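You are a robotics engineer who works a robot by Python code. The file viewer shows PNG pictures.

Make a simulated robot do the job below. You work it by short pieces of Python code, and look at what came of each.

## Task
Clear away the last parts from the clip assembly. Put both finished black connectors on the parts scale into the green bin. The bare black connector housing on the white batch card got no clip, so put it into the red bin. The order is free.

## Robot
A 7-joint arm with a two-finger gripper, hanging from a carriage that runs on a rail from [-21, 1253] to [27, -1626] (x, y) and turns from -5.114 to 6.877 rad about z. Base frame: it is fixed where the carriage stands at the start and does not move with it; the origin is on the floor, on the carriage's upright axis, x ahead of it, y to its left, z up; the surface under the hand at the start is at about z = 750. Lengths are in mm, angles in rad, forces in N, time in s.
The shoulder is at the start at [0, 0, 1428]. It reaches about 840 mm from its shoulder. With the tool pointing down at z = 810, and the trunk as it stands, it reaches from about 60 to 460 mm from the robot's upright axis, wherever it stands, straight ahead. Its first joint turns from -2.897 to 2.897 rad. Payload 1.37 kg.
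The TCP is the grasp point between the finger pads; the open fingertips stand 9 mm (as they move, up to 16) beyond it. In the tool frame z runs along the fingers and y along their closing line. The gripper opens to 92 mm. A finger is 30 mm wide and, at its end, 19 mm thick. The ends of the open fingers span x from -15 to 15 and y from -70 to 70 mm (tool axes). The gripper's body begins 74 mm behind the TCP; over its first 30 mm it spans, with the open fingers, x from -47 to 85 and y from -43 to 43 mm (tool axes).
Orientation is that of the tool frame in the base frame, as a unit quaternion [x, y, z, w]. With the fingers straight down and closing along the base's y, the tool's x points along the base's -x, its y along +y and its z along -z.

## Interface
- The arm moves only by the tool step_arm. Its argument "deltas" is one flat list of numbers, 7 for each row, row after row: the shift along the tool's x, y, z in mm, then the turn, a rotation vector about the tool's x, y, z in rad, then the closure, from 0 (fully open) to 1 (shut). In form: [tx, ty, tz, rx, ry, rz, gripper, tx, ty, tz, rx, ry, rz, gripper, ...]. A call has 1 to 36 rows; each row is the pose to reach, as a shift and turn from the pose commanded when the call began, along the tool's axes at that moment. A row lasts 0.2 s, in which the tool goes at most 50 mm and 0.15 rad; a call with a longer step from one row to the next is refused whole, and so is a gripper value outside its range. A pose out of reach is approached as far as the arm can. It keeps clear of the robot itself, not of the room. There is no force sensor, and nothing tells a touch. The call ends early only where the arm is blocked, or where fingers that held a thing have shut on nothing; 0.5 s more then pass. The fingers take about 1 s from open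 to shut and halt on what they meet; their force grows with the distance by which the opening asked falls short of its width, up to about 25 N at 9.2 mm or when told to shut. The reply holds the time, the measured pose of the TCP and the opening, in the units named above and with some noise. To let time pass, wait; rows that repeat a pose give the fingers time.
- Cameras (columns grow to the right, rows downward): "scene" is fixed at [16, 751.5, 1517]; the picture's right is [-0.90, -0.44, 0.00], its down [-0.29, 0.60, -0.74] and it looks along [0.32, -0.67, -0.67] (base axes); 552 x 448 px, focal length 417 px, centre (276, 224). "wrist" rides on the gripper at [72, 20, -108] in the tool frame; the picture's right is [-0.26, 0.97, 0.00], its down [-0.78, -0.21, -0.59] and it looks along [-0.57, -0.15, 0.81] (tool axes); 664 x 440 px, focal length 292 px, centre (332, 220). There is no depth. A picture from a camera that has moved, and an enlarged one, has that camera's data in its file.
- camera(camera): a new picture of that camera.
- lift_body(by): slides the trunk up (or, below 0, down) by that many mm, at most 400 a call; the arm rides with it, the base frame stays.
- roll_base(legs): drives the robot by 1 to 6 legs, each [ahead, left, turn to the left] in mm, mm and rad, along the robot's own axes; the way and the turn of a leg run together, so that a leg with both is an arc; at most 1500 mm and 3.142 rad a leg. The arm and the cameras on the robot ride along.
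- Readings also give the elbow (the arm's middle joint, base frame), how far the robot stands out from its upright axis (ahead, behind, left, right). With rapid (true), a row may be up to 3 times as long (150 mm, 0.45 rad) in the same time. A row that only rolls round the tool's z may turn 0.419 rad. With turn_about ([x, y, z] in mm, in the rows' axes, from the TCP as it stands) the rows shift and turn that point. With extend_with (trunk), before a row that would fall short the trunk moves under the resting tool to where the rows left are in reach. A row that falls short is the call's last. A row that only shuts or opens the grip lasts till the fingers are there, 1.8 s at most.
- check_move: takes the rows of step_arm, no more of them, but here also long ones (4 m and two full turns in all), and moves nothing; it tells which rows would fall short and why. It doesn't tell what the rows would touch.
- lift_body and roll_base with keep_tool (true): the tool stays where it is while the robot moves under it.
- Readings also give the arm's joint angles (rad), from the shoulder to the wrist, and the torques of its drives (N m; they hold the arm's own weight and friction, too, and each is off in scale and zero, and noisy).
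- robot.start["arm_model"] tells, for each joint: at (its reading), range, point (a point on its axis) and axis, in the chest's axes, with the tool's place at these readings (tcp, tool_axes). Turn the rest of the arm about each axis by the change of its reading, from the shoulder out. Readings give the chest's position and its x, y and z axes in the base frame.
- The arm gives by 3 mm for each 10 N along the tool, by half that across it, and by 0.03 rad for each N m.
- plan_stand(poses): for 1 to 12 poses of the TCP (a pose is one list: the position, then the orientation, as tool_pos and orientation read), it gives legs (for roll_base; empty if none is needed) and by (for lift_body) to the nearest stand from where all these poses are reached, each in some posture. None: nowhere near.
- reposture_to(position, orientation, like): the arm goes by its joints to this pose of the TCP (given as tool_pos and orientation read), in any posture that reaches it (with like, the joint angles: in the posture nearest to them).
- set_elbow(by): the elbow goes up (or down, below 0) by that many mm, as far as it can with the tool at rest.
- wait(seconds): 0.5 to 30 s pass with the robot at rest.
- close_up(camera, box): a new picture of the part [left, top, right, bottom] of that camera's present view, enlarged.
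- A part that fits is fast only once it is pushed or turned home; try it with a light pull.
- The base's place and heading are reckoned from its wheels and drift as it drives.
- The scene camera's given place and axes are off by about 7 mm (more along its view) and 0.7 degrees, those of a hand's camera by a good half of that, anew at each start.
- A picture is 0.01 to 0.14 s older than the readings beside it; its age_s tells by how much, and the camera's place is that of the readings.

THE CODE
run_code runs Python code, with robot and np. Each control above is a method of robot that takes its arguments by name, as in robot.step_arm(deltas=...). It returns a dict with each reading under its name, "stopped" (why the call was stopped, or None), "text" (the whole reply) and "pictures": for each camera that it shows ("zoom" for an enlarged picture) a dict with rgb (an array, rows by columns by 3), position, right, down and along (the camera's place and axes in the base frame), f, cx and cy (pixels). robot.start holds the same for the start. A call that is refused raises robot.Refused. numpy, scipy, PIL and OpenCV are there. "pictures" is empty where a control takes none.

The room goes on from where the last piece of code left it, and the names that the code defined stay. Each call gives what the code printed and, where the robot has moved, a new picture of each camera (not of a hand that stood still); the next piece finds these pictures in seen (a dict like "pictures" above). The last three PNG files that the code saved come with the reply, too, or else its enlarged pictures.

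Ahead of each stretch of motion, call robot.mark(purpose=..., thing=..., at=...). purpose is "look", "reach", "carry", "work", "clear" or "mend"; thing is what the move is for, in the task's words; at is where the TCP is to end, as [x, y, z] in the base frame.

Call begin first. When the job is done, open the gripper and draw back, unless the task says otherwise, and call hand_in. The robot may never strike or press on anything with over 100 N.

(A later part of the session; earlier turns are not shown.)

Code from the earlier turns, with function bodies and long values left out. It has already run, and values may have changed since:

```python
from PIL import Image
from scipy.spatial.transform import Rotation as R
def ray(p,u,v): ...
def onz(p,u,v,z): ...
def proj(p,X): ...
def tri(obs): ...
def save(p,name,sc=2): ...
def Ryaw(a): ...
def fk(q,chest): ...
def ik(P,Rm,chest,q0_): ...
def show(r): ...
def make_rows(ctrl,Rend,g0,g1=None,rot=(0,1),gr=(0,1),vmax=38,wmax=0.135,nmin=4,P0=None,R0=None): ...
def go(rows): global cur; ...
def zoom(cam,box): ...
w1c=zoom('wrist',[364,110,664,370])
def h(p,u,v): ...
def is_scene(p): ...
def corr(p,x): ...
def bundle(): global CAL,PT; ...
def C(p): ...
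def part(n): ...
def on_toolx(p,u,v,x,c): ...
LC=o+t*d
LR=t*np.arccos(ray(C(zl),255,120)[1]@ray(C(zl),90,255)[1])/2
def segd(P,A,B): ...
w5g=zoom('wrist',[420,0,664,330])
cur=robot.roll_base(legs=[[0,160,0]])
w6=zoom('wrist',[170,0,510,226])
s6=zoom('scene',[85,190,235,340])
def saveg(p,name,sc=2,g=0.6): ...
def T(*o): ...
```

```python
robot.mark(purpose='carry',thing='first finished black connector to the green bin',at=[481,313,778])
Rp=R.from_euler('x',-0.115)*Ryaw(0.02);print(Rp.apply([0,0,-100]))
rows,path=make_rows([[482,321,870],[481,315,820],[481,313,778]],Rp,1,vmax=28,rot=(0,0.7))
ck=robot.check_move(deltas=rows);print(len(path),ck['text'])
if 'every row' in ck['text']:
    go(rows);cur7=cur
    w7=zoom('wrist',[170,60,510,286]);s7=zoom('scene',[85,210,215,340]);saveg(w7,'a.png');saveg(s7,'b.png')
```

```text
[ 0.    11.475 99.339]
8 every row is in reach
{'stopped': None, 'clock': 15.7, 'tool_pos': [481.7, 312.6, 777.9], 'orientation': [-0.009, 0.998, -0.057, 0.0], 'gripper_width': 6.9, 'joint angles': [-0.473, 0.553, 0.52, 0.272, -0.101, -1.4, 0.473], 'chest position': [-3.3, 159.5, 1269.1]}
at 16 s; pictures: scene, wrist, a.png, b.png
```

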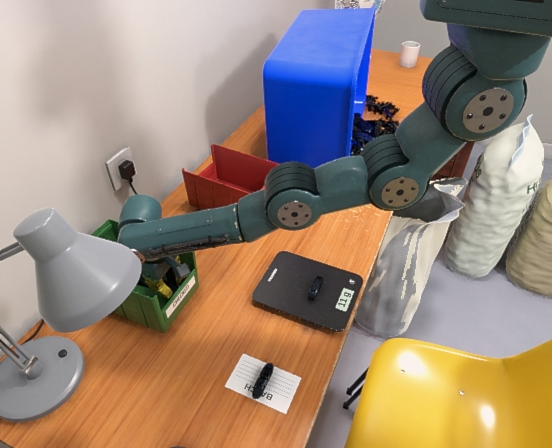

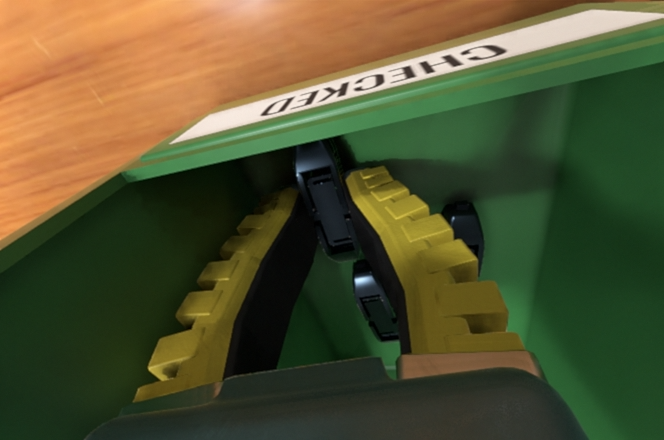

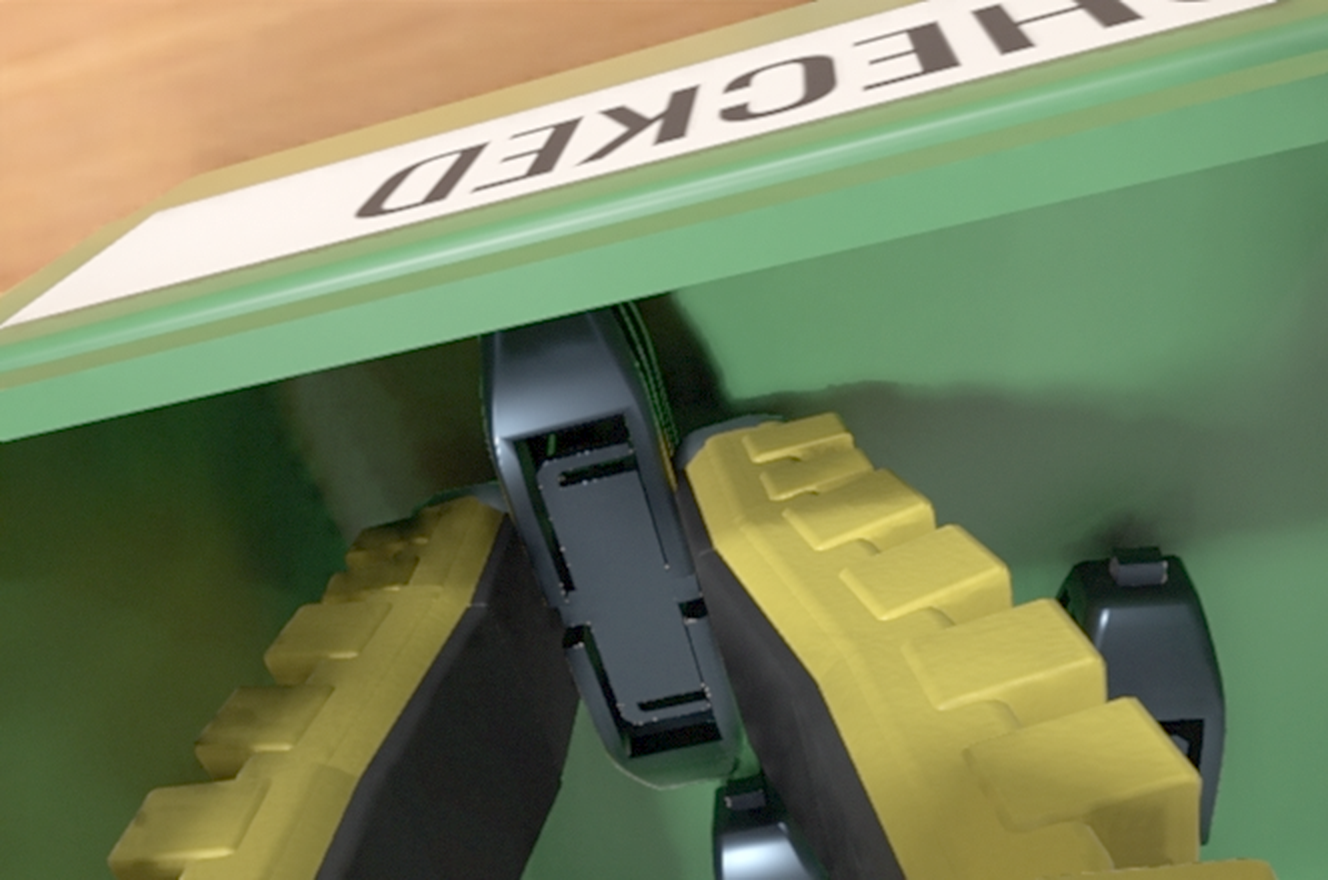

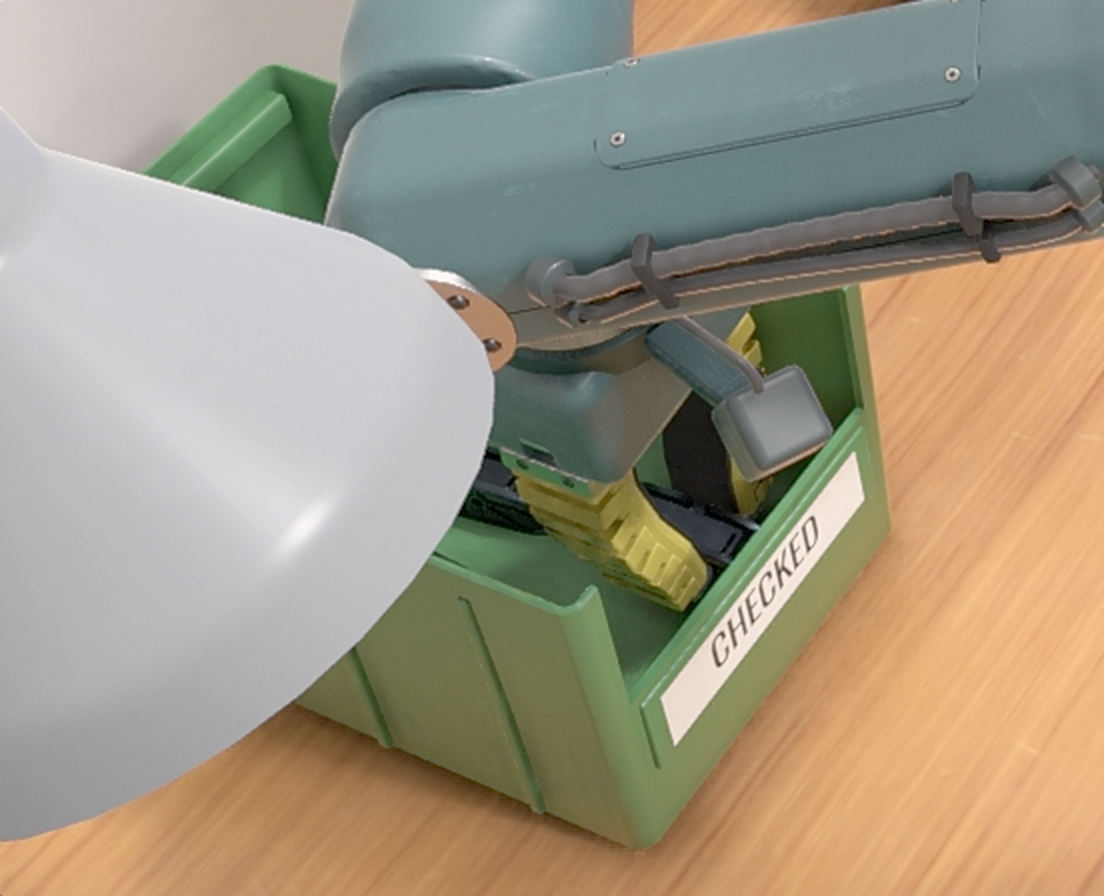

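```python
a=T(h(w6,823,437),h(w7,1138,563));print('A tab',a, T(h(w5g,1092,161),h(w7,1138,563)))
print('B tab',T(h(w7,745,793),h(s6,512,558)))
rows,path=make_rows([[481,320,850],[470,318,925],[360,260,925],[183,176.6,890],[183,176.6,835],[183,176.6,792]],Ryaw(1.594),0.68,0.52,rot=(0.24,0.85),gr=(0.3,0.7))
print(len(path),robot.check_move(deltas=rows)['text'])
for P,Rm in path: print(P.round(0),end=' ')
```

```text
A tab (array([496.6, 370.9, 768.7]), [0.7, 0.7]) (array([499.1, 372.7, 765.7]), [0.6, 0.6])
B tab (array([524.4, 319.8, 773. ]), [1.3, 1.3])
21 every row is in reach
[482. 314. 787.] [481. 316. 814.] [479. 318. 850.] [476. 319. 886.] [462. 313. 912.] [442. 303. 922.] [420. 291. 925.] [397. 280. 925.] [375. 269. 923.] [353. 257. 921.] [331. 247. 918.] [308. 236. 914.] [286. 225. 910.] [264. 215. 906.] [242. 204. 901.] [220. 194. 894.] [199. 184. 884.] [183. 177. 864.] [183. 177. 828.] [183. 177. 801.] [183. 177. 792.]
at 16 s; pictures: scene, wrist
```

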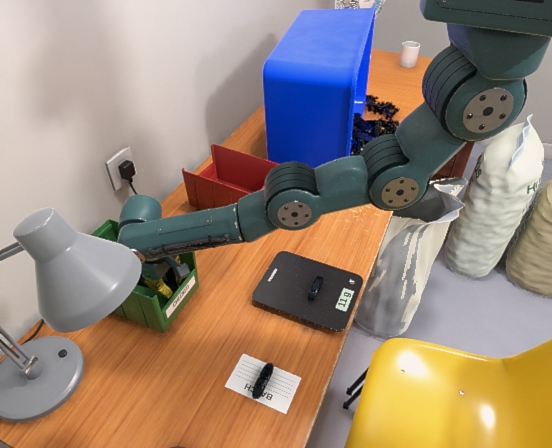

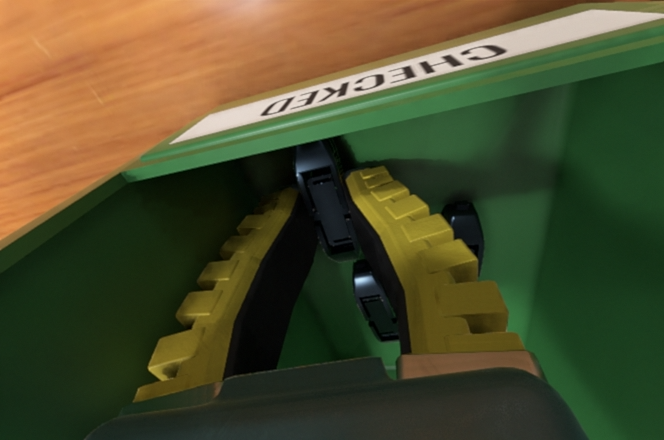

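```python
robot.mark(purpose='clear',thing='first finished black connector in the green bin',at=[470,318,910])
rows,path=make_rows([[481,322,860],[470,318,910]],Ryaw(0.02),0.68,rot=(0.45,1))
go([0,0,0,0,0,0,0.68]+rows)
w8=zoom('wrist',[170,0,510,226]);saveg(w8,'a.png')
```

```text
{'stopped': None, 'clock': 17.9, 'tool_pos': [467.5, 320.0, 909.1], 'orientation': [-0.01, 1.0, -0.003, 0.002], 'gripper_width': 30.1, 'joint angles': [-0.456, 0.269, 1.012, 0.497, -0.005, -1.778, 0.431], 'chest position': [-3.5, 159.4, 1269.1]}
at 18 s; pictures: scene, wrist, a.png
```

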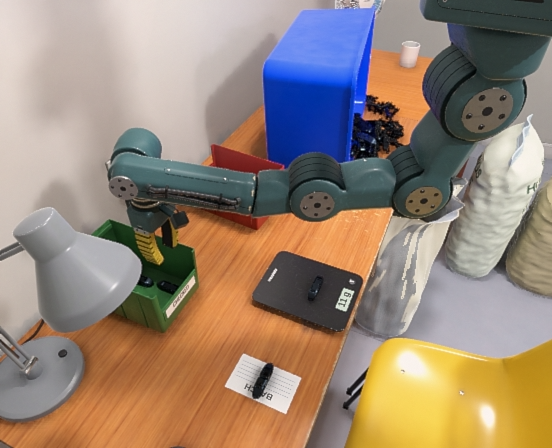

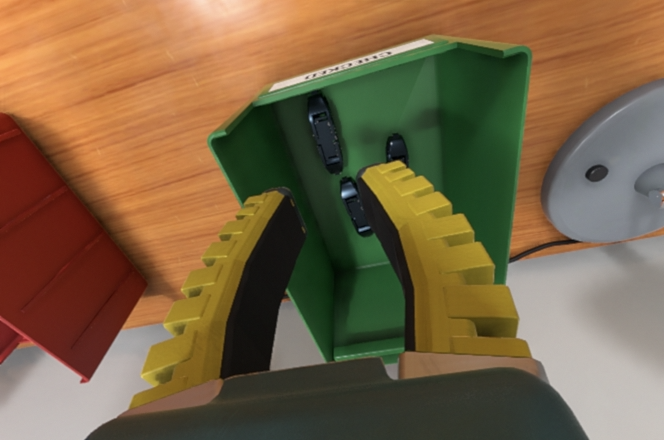

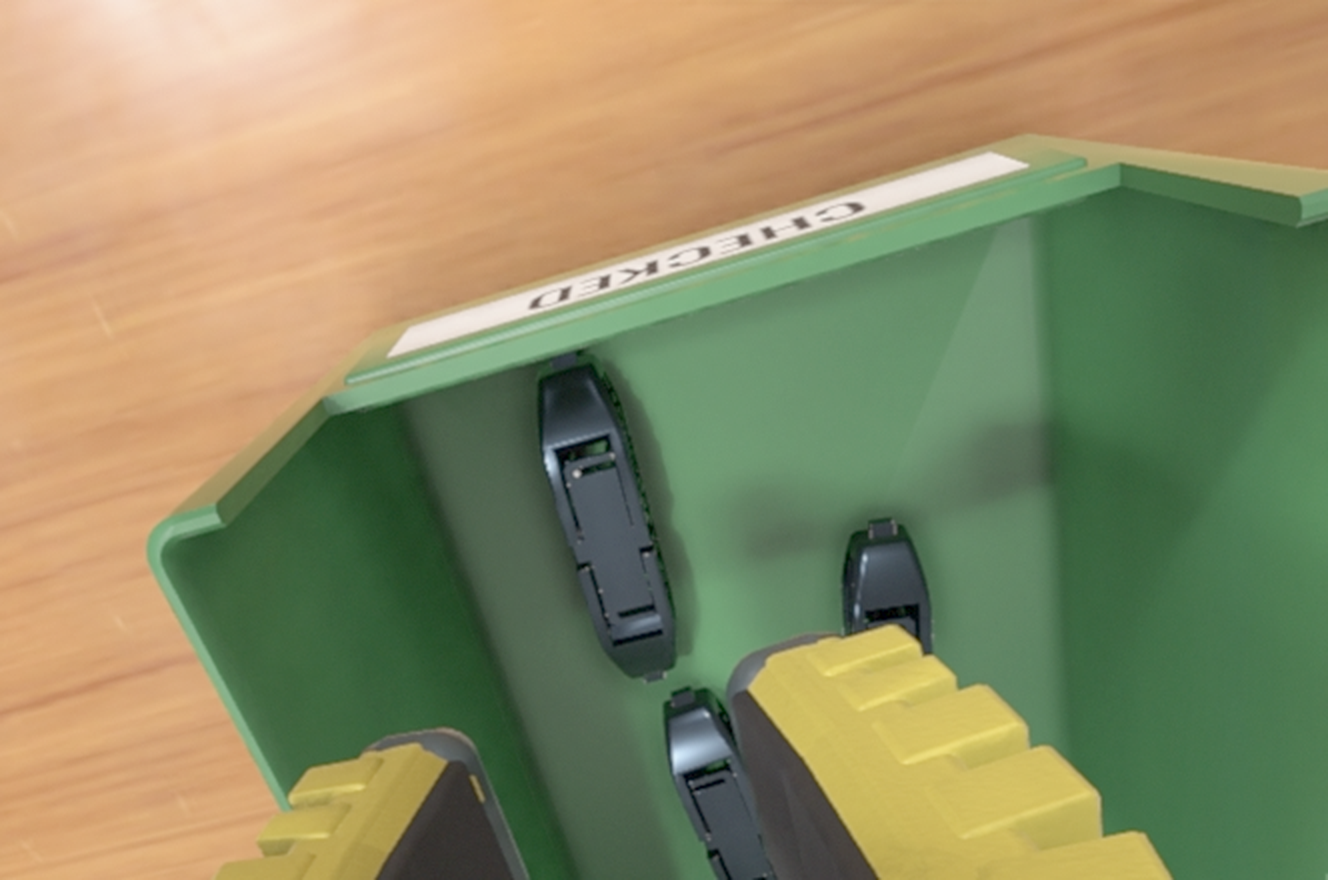

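```python
print('p1',onz(C(w8),565/2,357/2,768.5),onz(C(w8),655/2,679/2,768.5),'A',onz(C(w8),882/2,521/2,768.5),onz(C(w8),843/2,610/2,772),'B',onz(C(w8),682/2,692/2,768.5))
robot.mark(purpose='reach',thing='second finished black connector on the parts scale',at=[183,176.6,792])
rows,path=make_rows([[420,300,925],[183,176.6,905],[183,176.6,830],[183,176.6,792]],Ryaw(1.594),0.68,0.52,rot=(0.0,0.85),gr=(0.15,0.6))
ck=robot.check_move(deltas=rows);print(len(path),ck['text'])
for P,Rm in path: print(P.round(0),end=' ')
if 'every row' in ck['text']:
    go(rows);cur9=cur
    w9=zoom('wrist',[210,100,470,272]);s9=zoom('scene',[270,240,370,335]);save(w9,'a.png');save(s9,'b.png')
```

```text
p1 [446.066 311.052 768.5  ] [522.293 312.009 768.5  ] A [496.305 370.385 768.5  ] [513.747 358.729 772.   ] B [527.36  317.636 768.5  ]
17 every row is in reach
[462. 317. 911.] [444. 310. 915.] [420. 298. 918.] [397. 287. 919.] [373. 275. 919.] [350. 263. 918.] [326. 251. 917.] [303. 239. 915.] [280. 227. 913.] [257. 215. 910.] [234. 203. 905.] [211. 191. 898.] [191. 181. 885.] [183. 177. 861.] [183. 177. 828.] [183. 177. 801.] [183. 177. 792.] {'stopped': None, 'clock': 21.8, 'tool_pos': [182.2, 176.2, 792.4], 'orientation': [0.714, -0.7, -0.003, -0.001], 'gripper_width': 42.3, 'joint angles': [-0.412, -1.1, 1.028, 1.682, 0.005, -1.609, -1.18], 'chest position': [-3.4, 159.4, 1269.1]}
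at 22 s; pictures: scene, wrist, a.png, b.png
```

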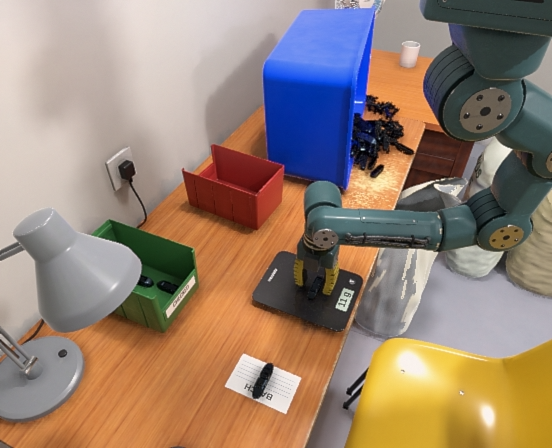

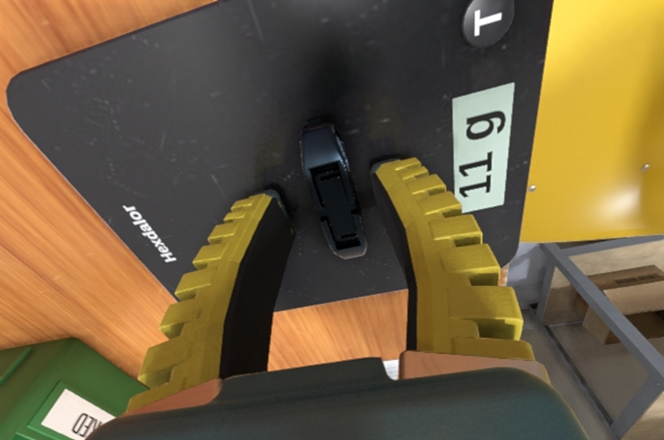

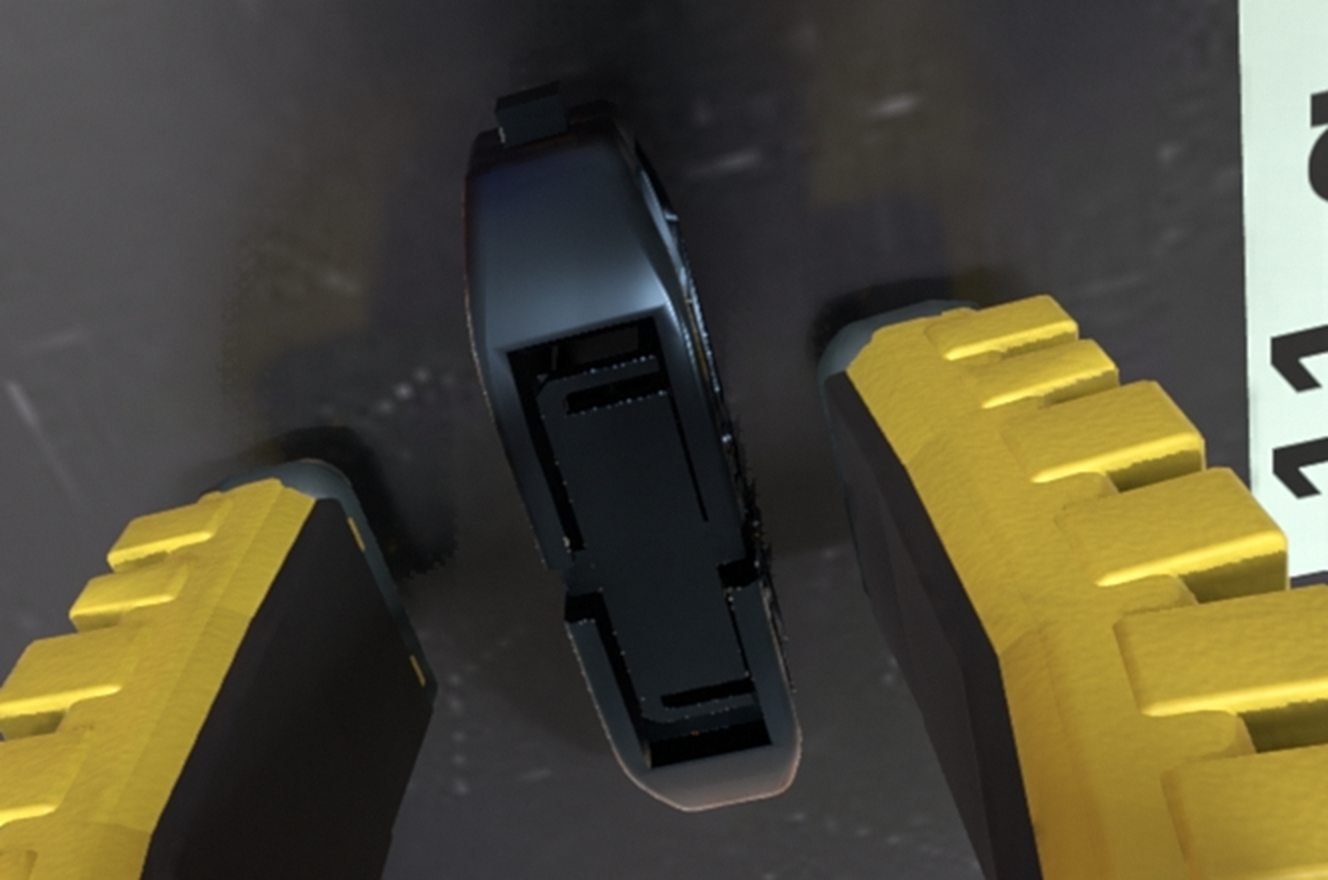

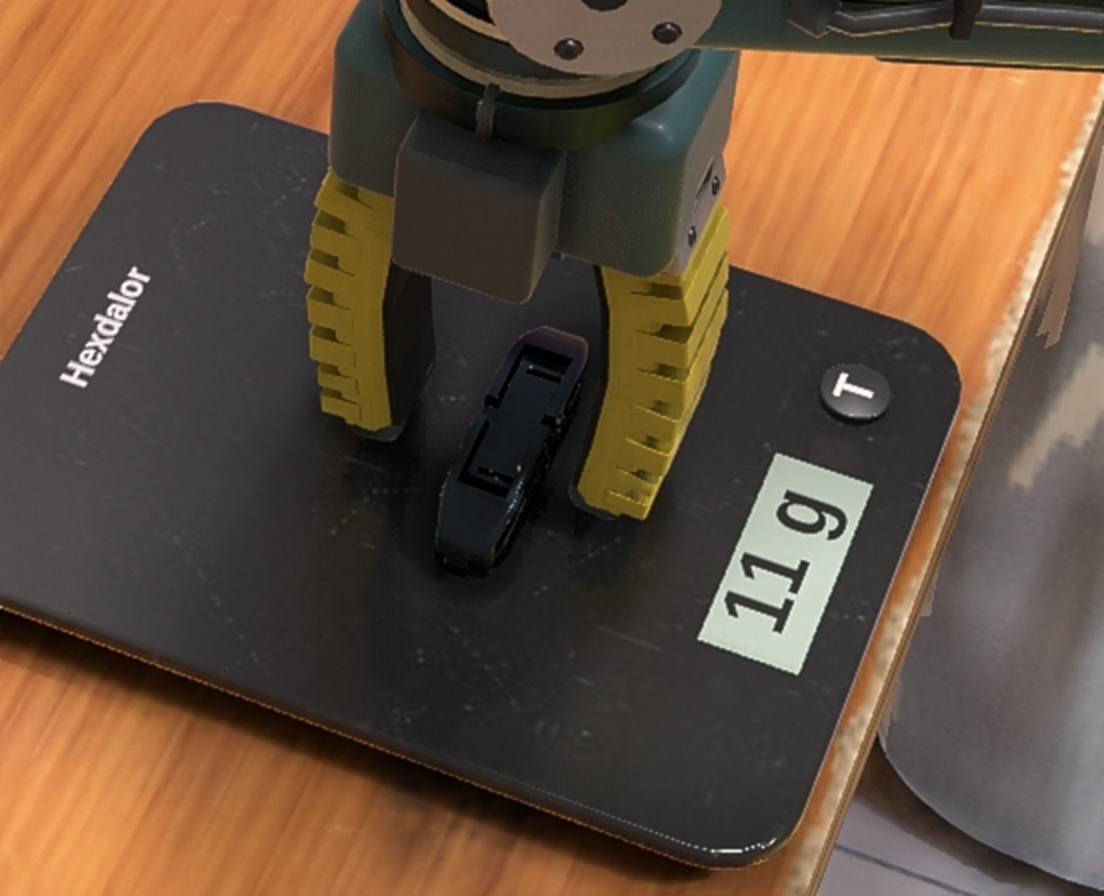

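```python
robot.mark(purpose='reach',thing='second finished black connector on the parts scale',at=[181,176.2,790.5])
go([0,1.3,2.2,0,0,0,0.62, 0,1.3,2.2,0,0,0,1.0])
cur10=cur
w10=zoom('wrist',[210,100,470,272]);save(w10,'a.png')
```

```text
{'stopped': None, 'clock': 22.6, 'tool_pos': [182.4, 176.2, 792.1], 'orientation': [0.714, -0.7, -0.002, -0.002], 'gripper_width': 8.3, 'joint angles': [-0.412, -1.1, 1.026, 1.682, 0.005, -1.607, -1.18], 'chest position': [-3.5, 159.4, 1269.2]}
at 23 s; pictures: scene, wrist, a.png
```

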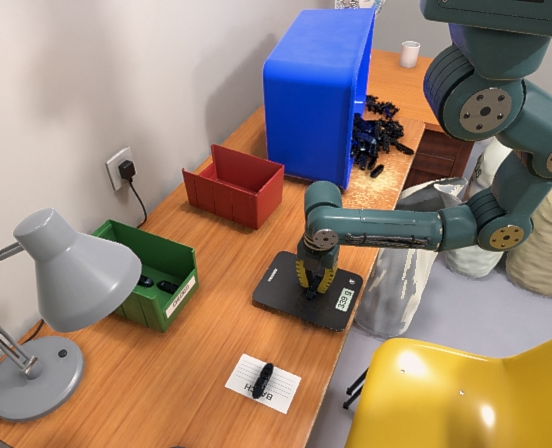

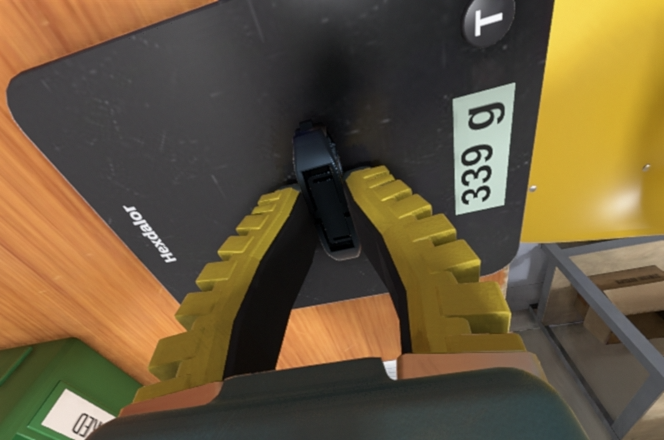

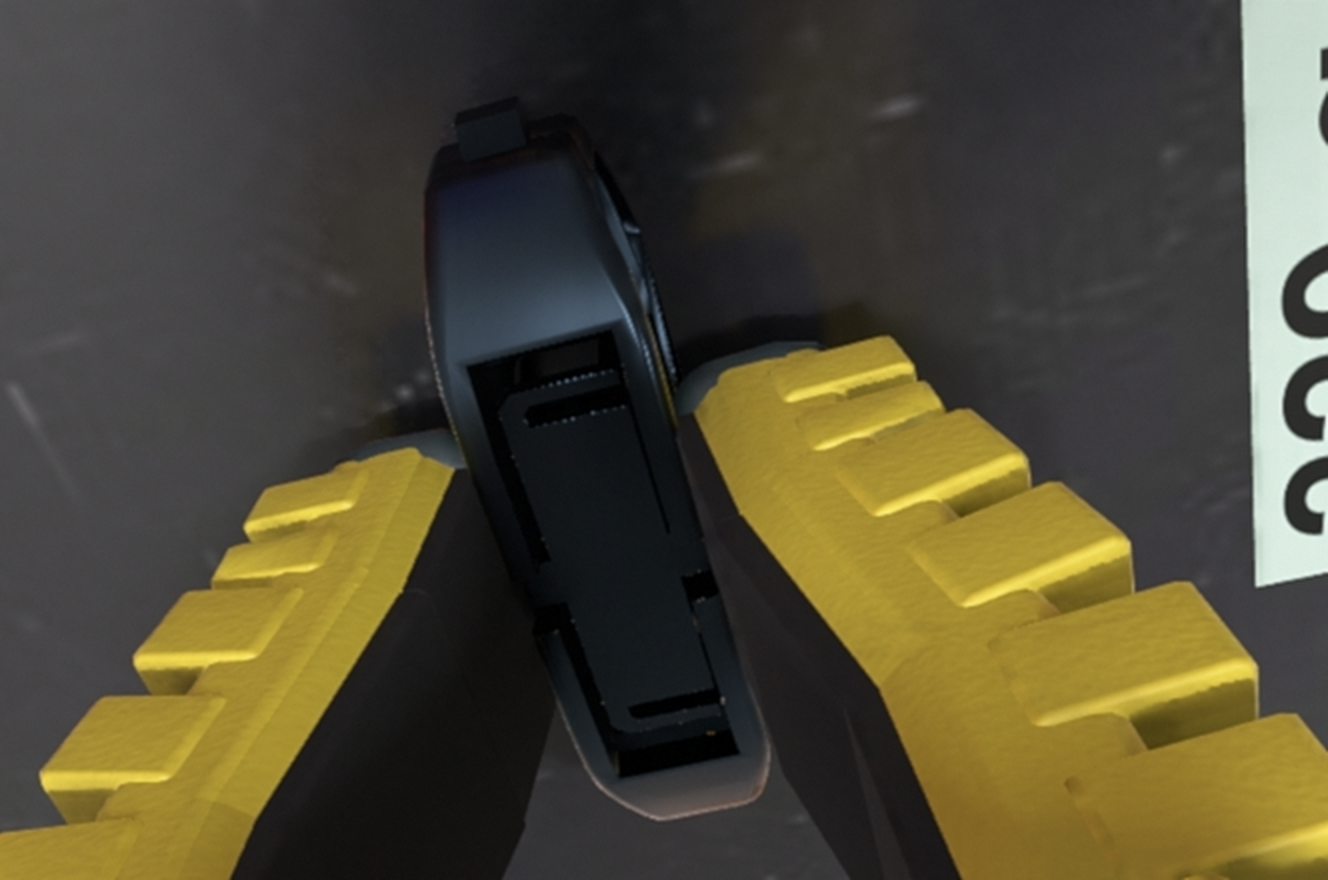

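```python
robot.mark(purpose='carry',thing='second finished black connector to the green bin',at=[480,352,781])
rows,path=make_rows([[182.4,176.2,865],[350,272,925],[481,352,920],[481,352,830],[481,352,783]],Ryaw(-0.13),1,rot=(0.08,0.72))
ck=robot.check_move(deltas=rows);print(len(path),ck['text'])
q=np.array(cur['joint angles'])
for P,Rm in path:
    q,e=ik(P,Rm,cur['chest position'],q);pts,_=fk(q,cur['chest position']);side=np.array([np.sin(q[0]),np.cos(q[0]),0])*60
    print(P.round(0),round(segd(LC,pts[4],pts[5]+side)-LR-45),end='; ')
if 'every row' in ck['text']:
    go(rows);cur11=cur
    w11=zoom('wrist',[170,60,510,286]);s11=zoom('scene',[85,210,215,340]);saveg(w11,'a.png');saveg(s11,'b.png')
```

```text
21 every row is in reach
[183. 176. 801.] 274; [188. 180. 828.] 265; [200. 186. 850.] 252; [215. 195. 866.] 236; [233. 205. 879.] 220; [252. 216. 889.] 202; [272. 227. 897.] 184; [292. 239. 903.] 167; [312. 250. 909.] 150; [332. 262. 914.] 135; [353. 274. 918.] 120; [373. 286. 921.] 106; [394. 299. 922.] 94; [414. 311. 923.] 84; [435. 324. 921.] 75; [455. 336. 915.] 69; [478. 350. 892.] 61; [481. 352. 856.] 61; [481. 352. 820.] 67; [481. 352. 792.] 76; [481. 352. 783.] 80; {'stopped': None, 'clock': 27.4, 'tool_pos': [480.4, 352.2, 781.5], 'orientation': [0.064, 0.998, -0.001, -0.002], 'gripper_width': 7.0, 'joint angles': [-0.497, 0.569, 0.449, 0.393, 0.002, -1.414, 0.623], 'chest position': [-3.4, 159.5, 1269.1]}
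at 27 s; pictures: scene, wrist, a.png, b.png
```

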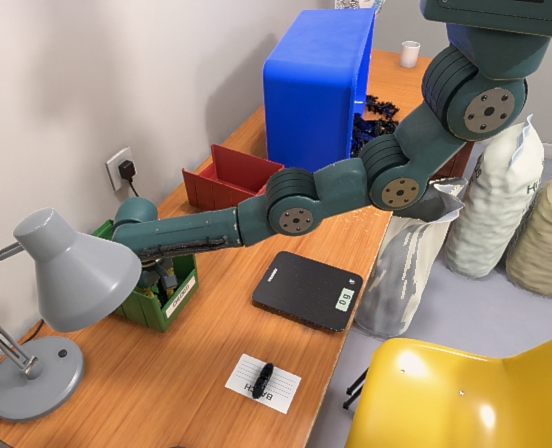

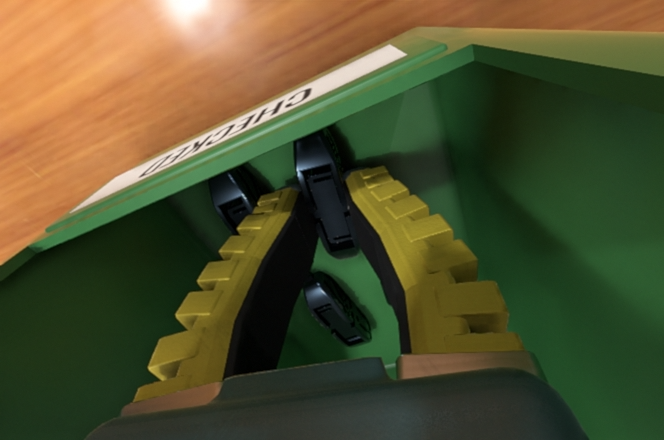

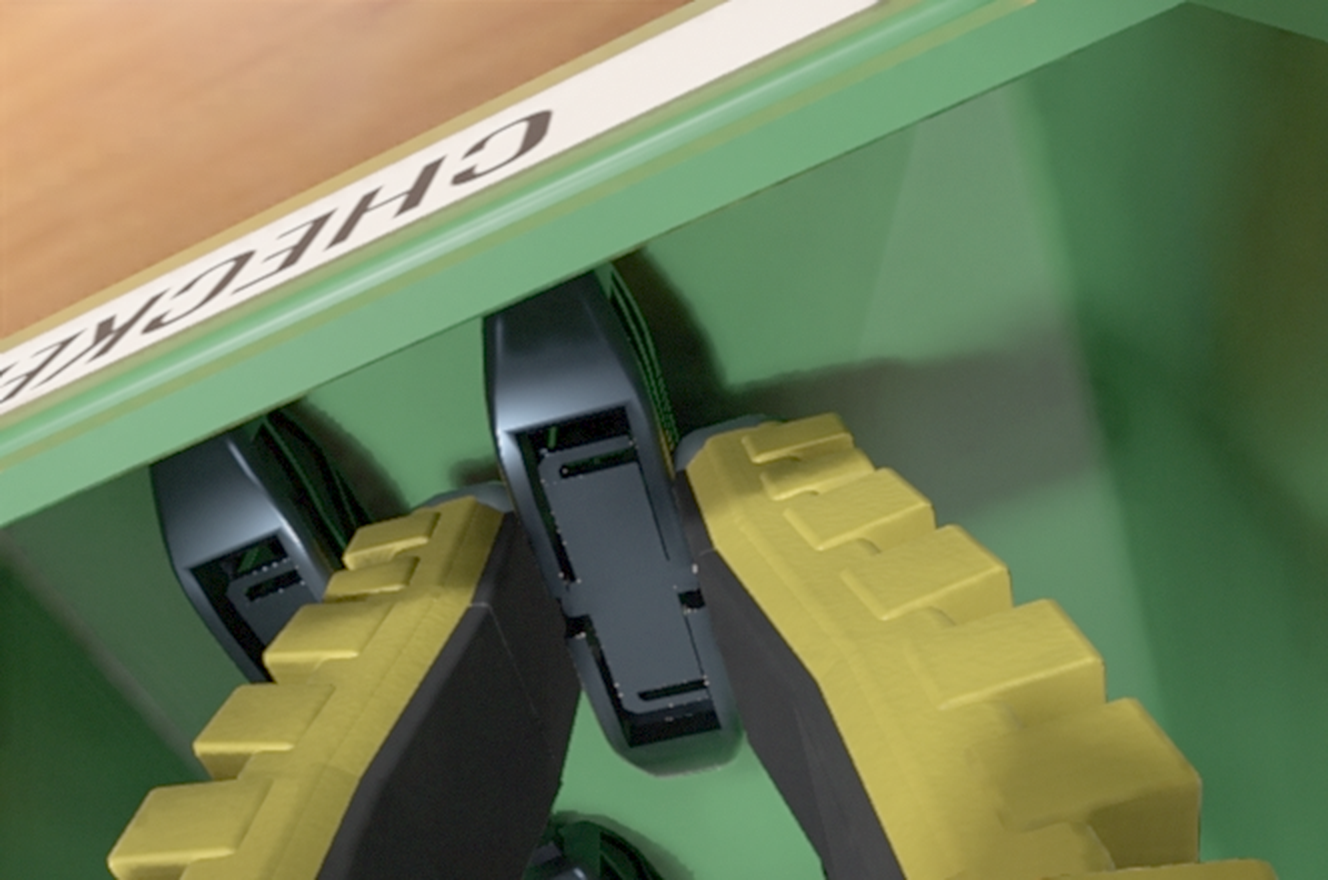

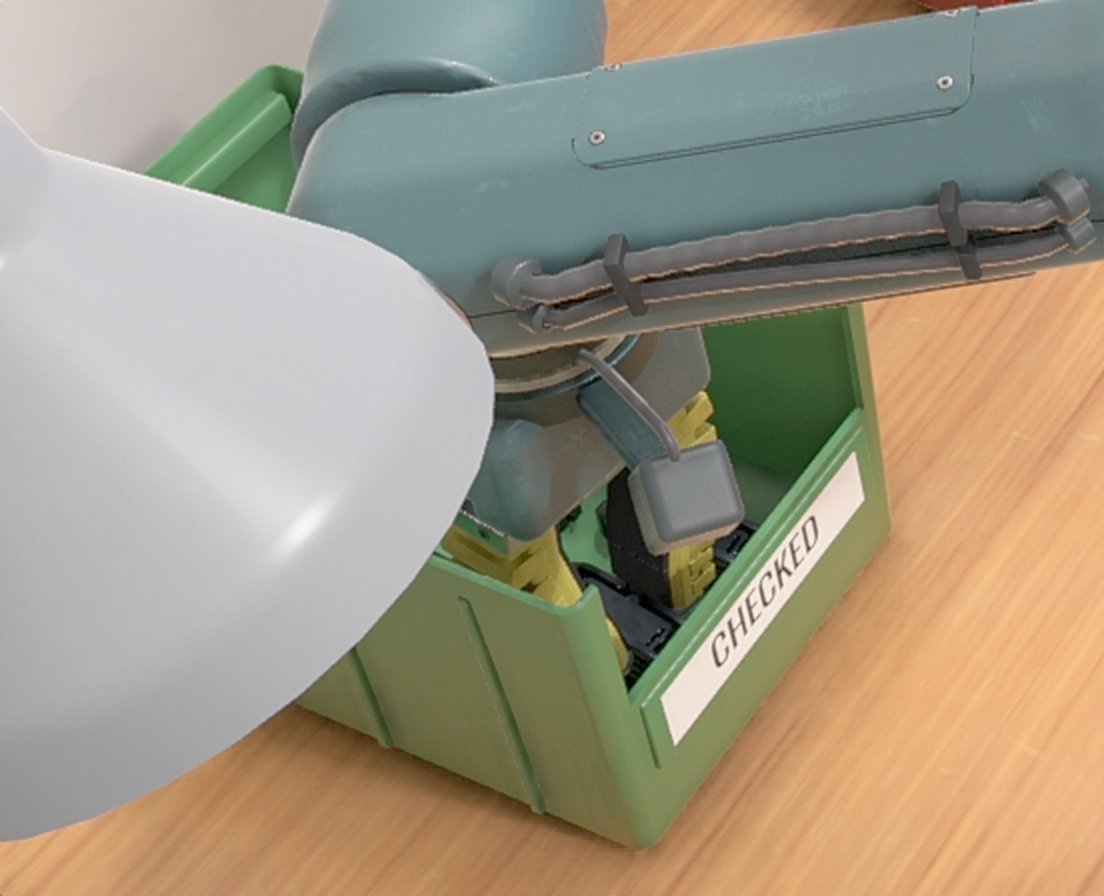

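```python
robot.mark(purpose='clear',thing='second finished black connector in the green bin',at=[462,338,890])
rows,path=make_rows([[480,351,850],[462,338,890]],Ryaw(-0.05),0.72,rot=(0.45,1))
go([0,0,1.5,0,0,0,0.72]+rows)
w12=zoom('wrist',[170,30,510,256]);saveg(w12,'a.png')
sh=zoom('scene',[225,348,305,413]);saveg(sh,'b.png')
```

```text
{'stopped': None, 'clock': 29.1, 'tool_pos': [460.7, 337.9, 889.6], 'orientation': [0.026, 1.0, 0.0, 0.002], 'gripper_width': 27.0, 'joint angles': [-0.49, 0.291, 0.855, 0.635, 0.0, -1.778, 0.539], 'chest position': [-3.5, 159.4, 1269.1]}
at 29 s; pictures: scene, wrist, a.png, b.png
```

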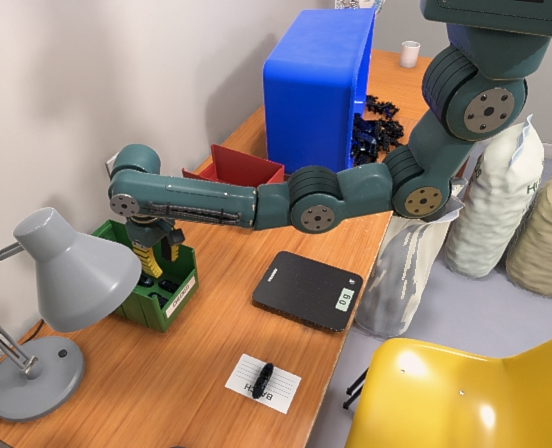

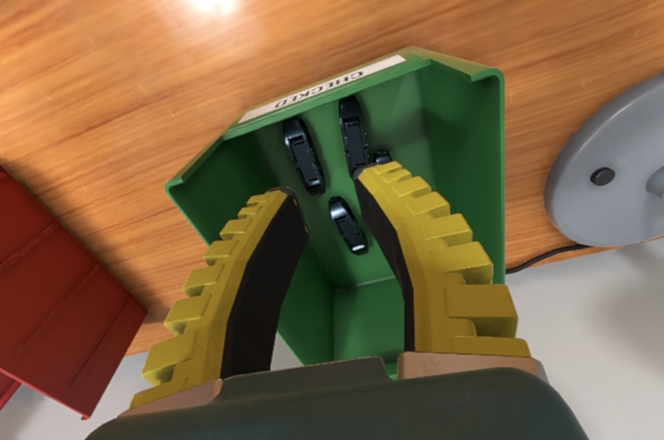

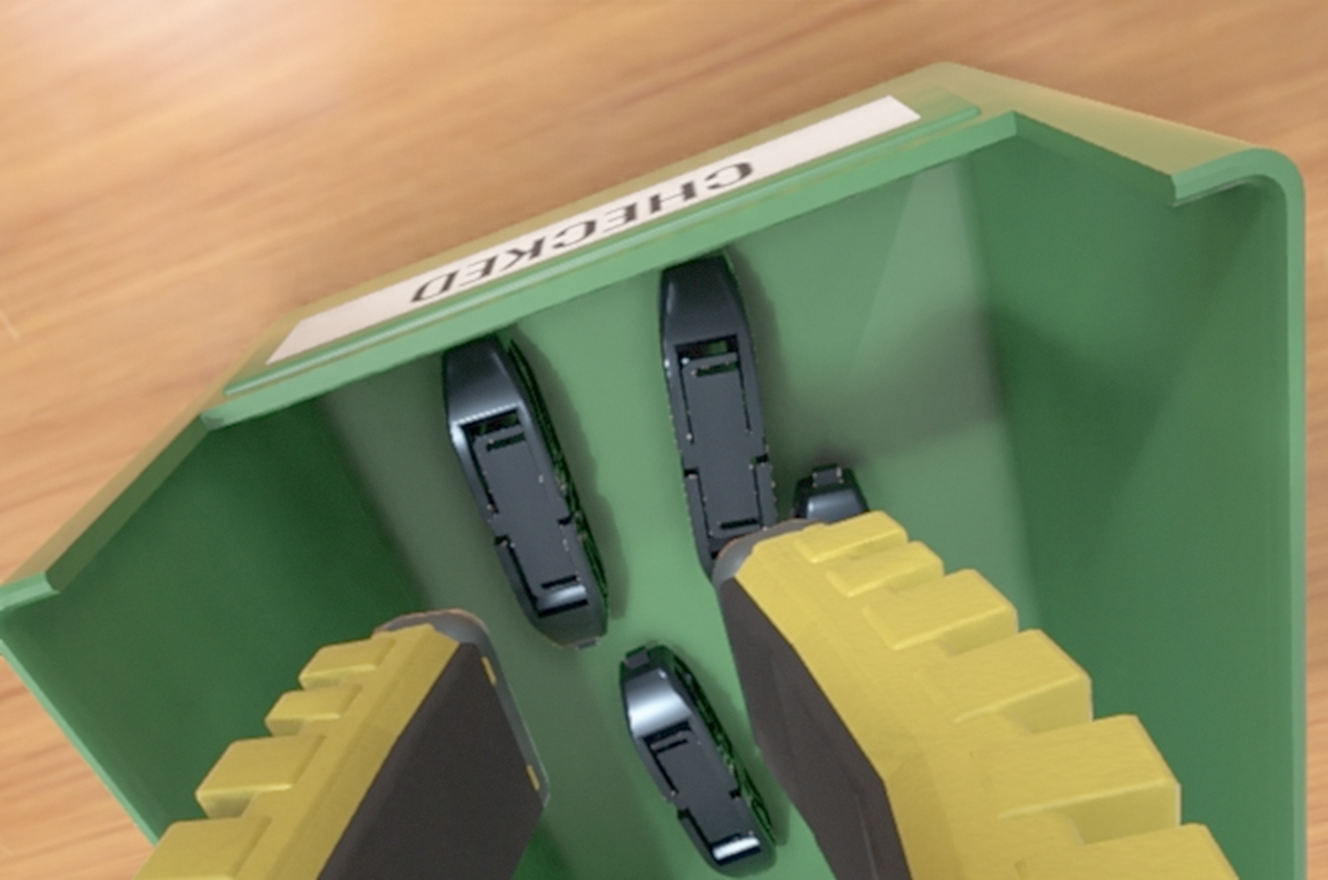

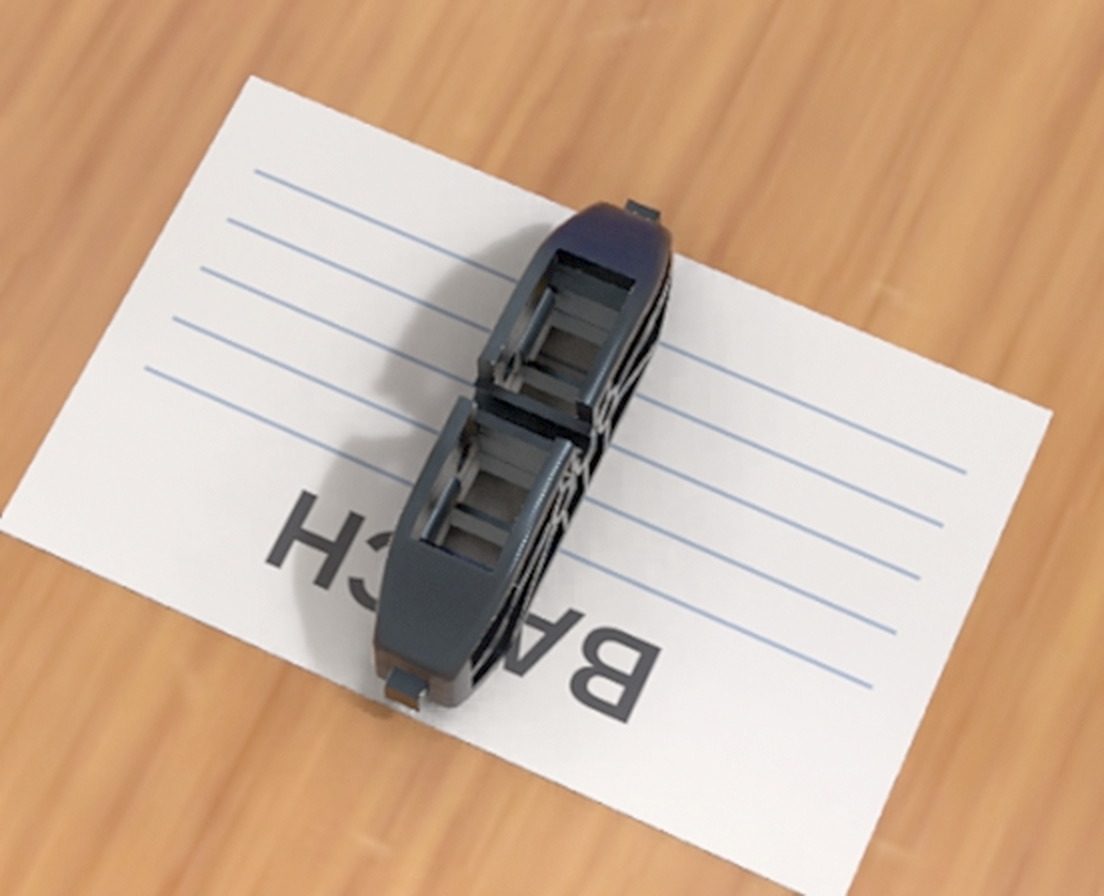

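```python
pc=[onz(C(sh),u/2,v/2,775) for u,v in [(558,249),(637,279),(494,572),(412,540)]];print(pc)
Hc=np.mean(pc,0);ax=pc[2]+pc[3]-pc[0]-pc[1];Ha=np.arctan2(ax[1],ax[0]);print(Hc,Ha)
def clear(path):
    q=np.array(cur['joint angles'])
    for P,Rm in path:
        q,e=ik(P,Rm,cur['chest position'],q);pts,_=fk(q,cur['chest position']);side=np.array([np.sin(q[0]),np.cos(q[0]),0])*60
        print(P.round(0),round(min(segd(LC,pts[4],pts[5]+side),segd(LC,pts[5],pts[7]))-LR-45),end='; ')
rows,path=make_rows([[350,325,890],[Hc[0]-1,Hc[1]-12,860],[Hc[0]-1,Hc[1],805]],Ryaw(Ha),0.72,0.52,rot=(0.08,0.9),gr=(0.2,0.7))
print(len(path),robot.check_move(deltas=rows)['text']);clear(path)
```

```text
[array([202.404, 393.211, 775.   ]), array([190.458, 392.559, 775.   ]), array([189.526, 438.699, 775.   ]), array([201.496, 439.432, 775.   ])]
[195.971 415.975 775.   ] 1.590721910594299
16 every row is in reach
[451. 337. 890.] 61; [428. 335. 889.] 57; [407. 335. 889.] 55; [386. 335. 888.] 54; [365. 337. 887.] 56; [345. 340. 885.] 60; [324. 345. 883.] 65; [304. 351. 880.] 72; [285. 358. 877.] 80; [267. 368. 874.] 89; [249. 377. 869.] 96; [231. 387. 862.] 98; [216. 396. 851.] 102; [203. 405. 837.] 106; [196. 414. 814.] 111; [195. 416. 805.] 113;
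at 29 s; pictures: scene, wrist
```

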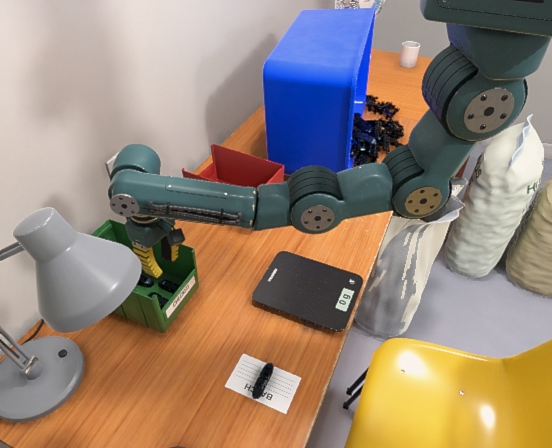

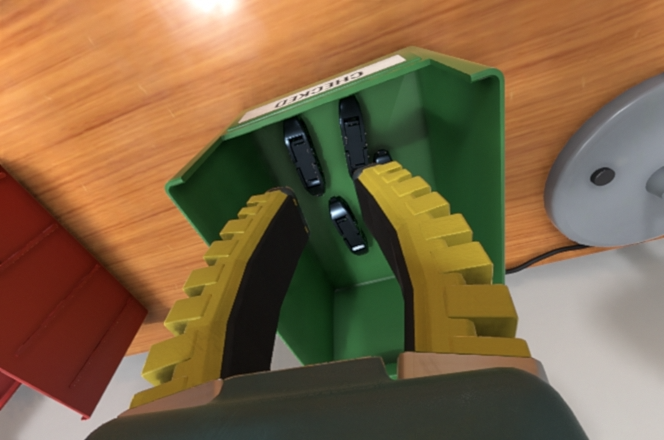

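```python
robot.mark(purpose='reach',thing='bare black connector housing on the white batch card',at=[195,416,774])
rows,path=make_rows([[350,322,890],[195.5,416,865],[195.5,416,810],[195.5,416,778]],Ryaw(Ha),0.72,0.52,rot=(0.08,0.85),gr=(0.2,0.6))
ck=robot.check_move(deltas=rows);print(len(path),ck['text']);clear(path)
if 'every row' in ck['text']:
    go(rows);cur13=cur
    w13=zoom('wrist',[210,100,470,272]);s13=zoom('scene',[215,330,315,420]);save(w13,'a.png');save(s13,'b.png')
```

```text
17 every row is in reach
[451. 337. 890.] 62; [427. 334. 889.] 57; [405. 334. 889.] 55; [384. 335. 888.] 55; [362. 337. 887.] 57; [341. 341. 886.] 61; [321. 347. 884.] 66; [300. 355. 881.] 72; [281. 364. 879.] 79; [263. 375. 876.] 87; [245. 386. 872.] 91; [227. 397. 866.] 93; [210. 407. 858.] 98; [197. 415. 844.] 104; [195. 416. 815.] 109; [195. 416. 787.] 118; [196. 416. 778.] 121; {'stopped': None, 'clock': 33.1, 'tool_pos': [197.8, 415.8, 778.8], 'orientation': [0.716, -0.698, -0.002, 0.002], 'gripper_width': 45.2, 'joint angles': [-1.094, -0.518, 1.009, 1.162, 0.003, -1.655, -0.503], 'chest position': [-3.4, 159.4, 1269.1]}
at 33 s; pictures: scene, wrist, a.png, b.png
```

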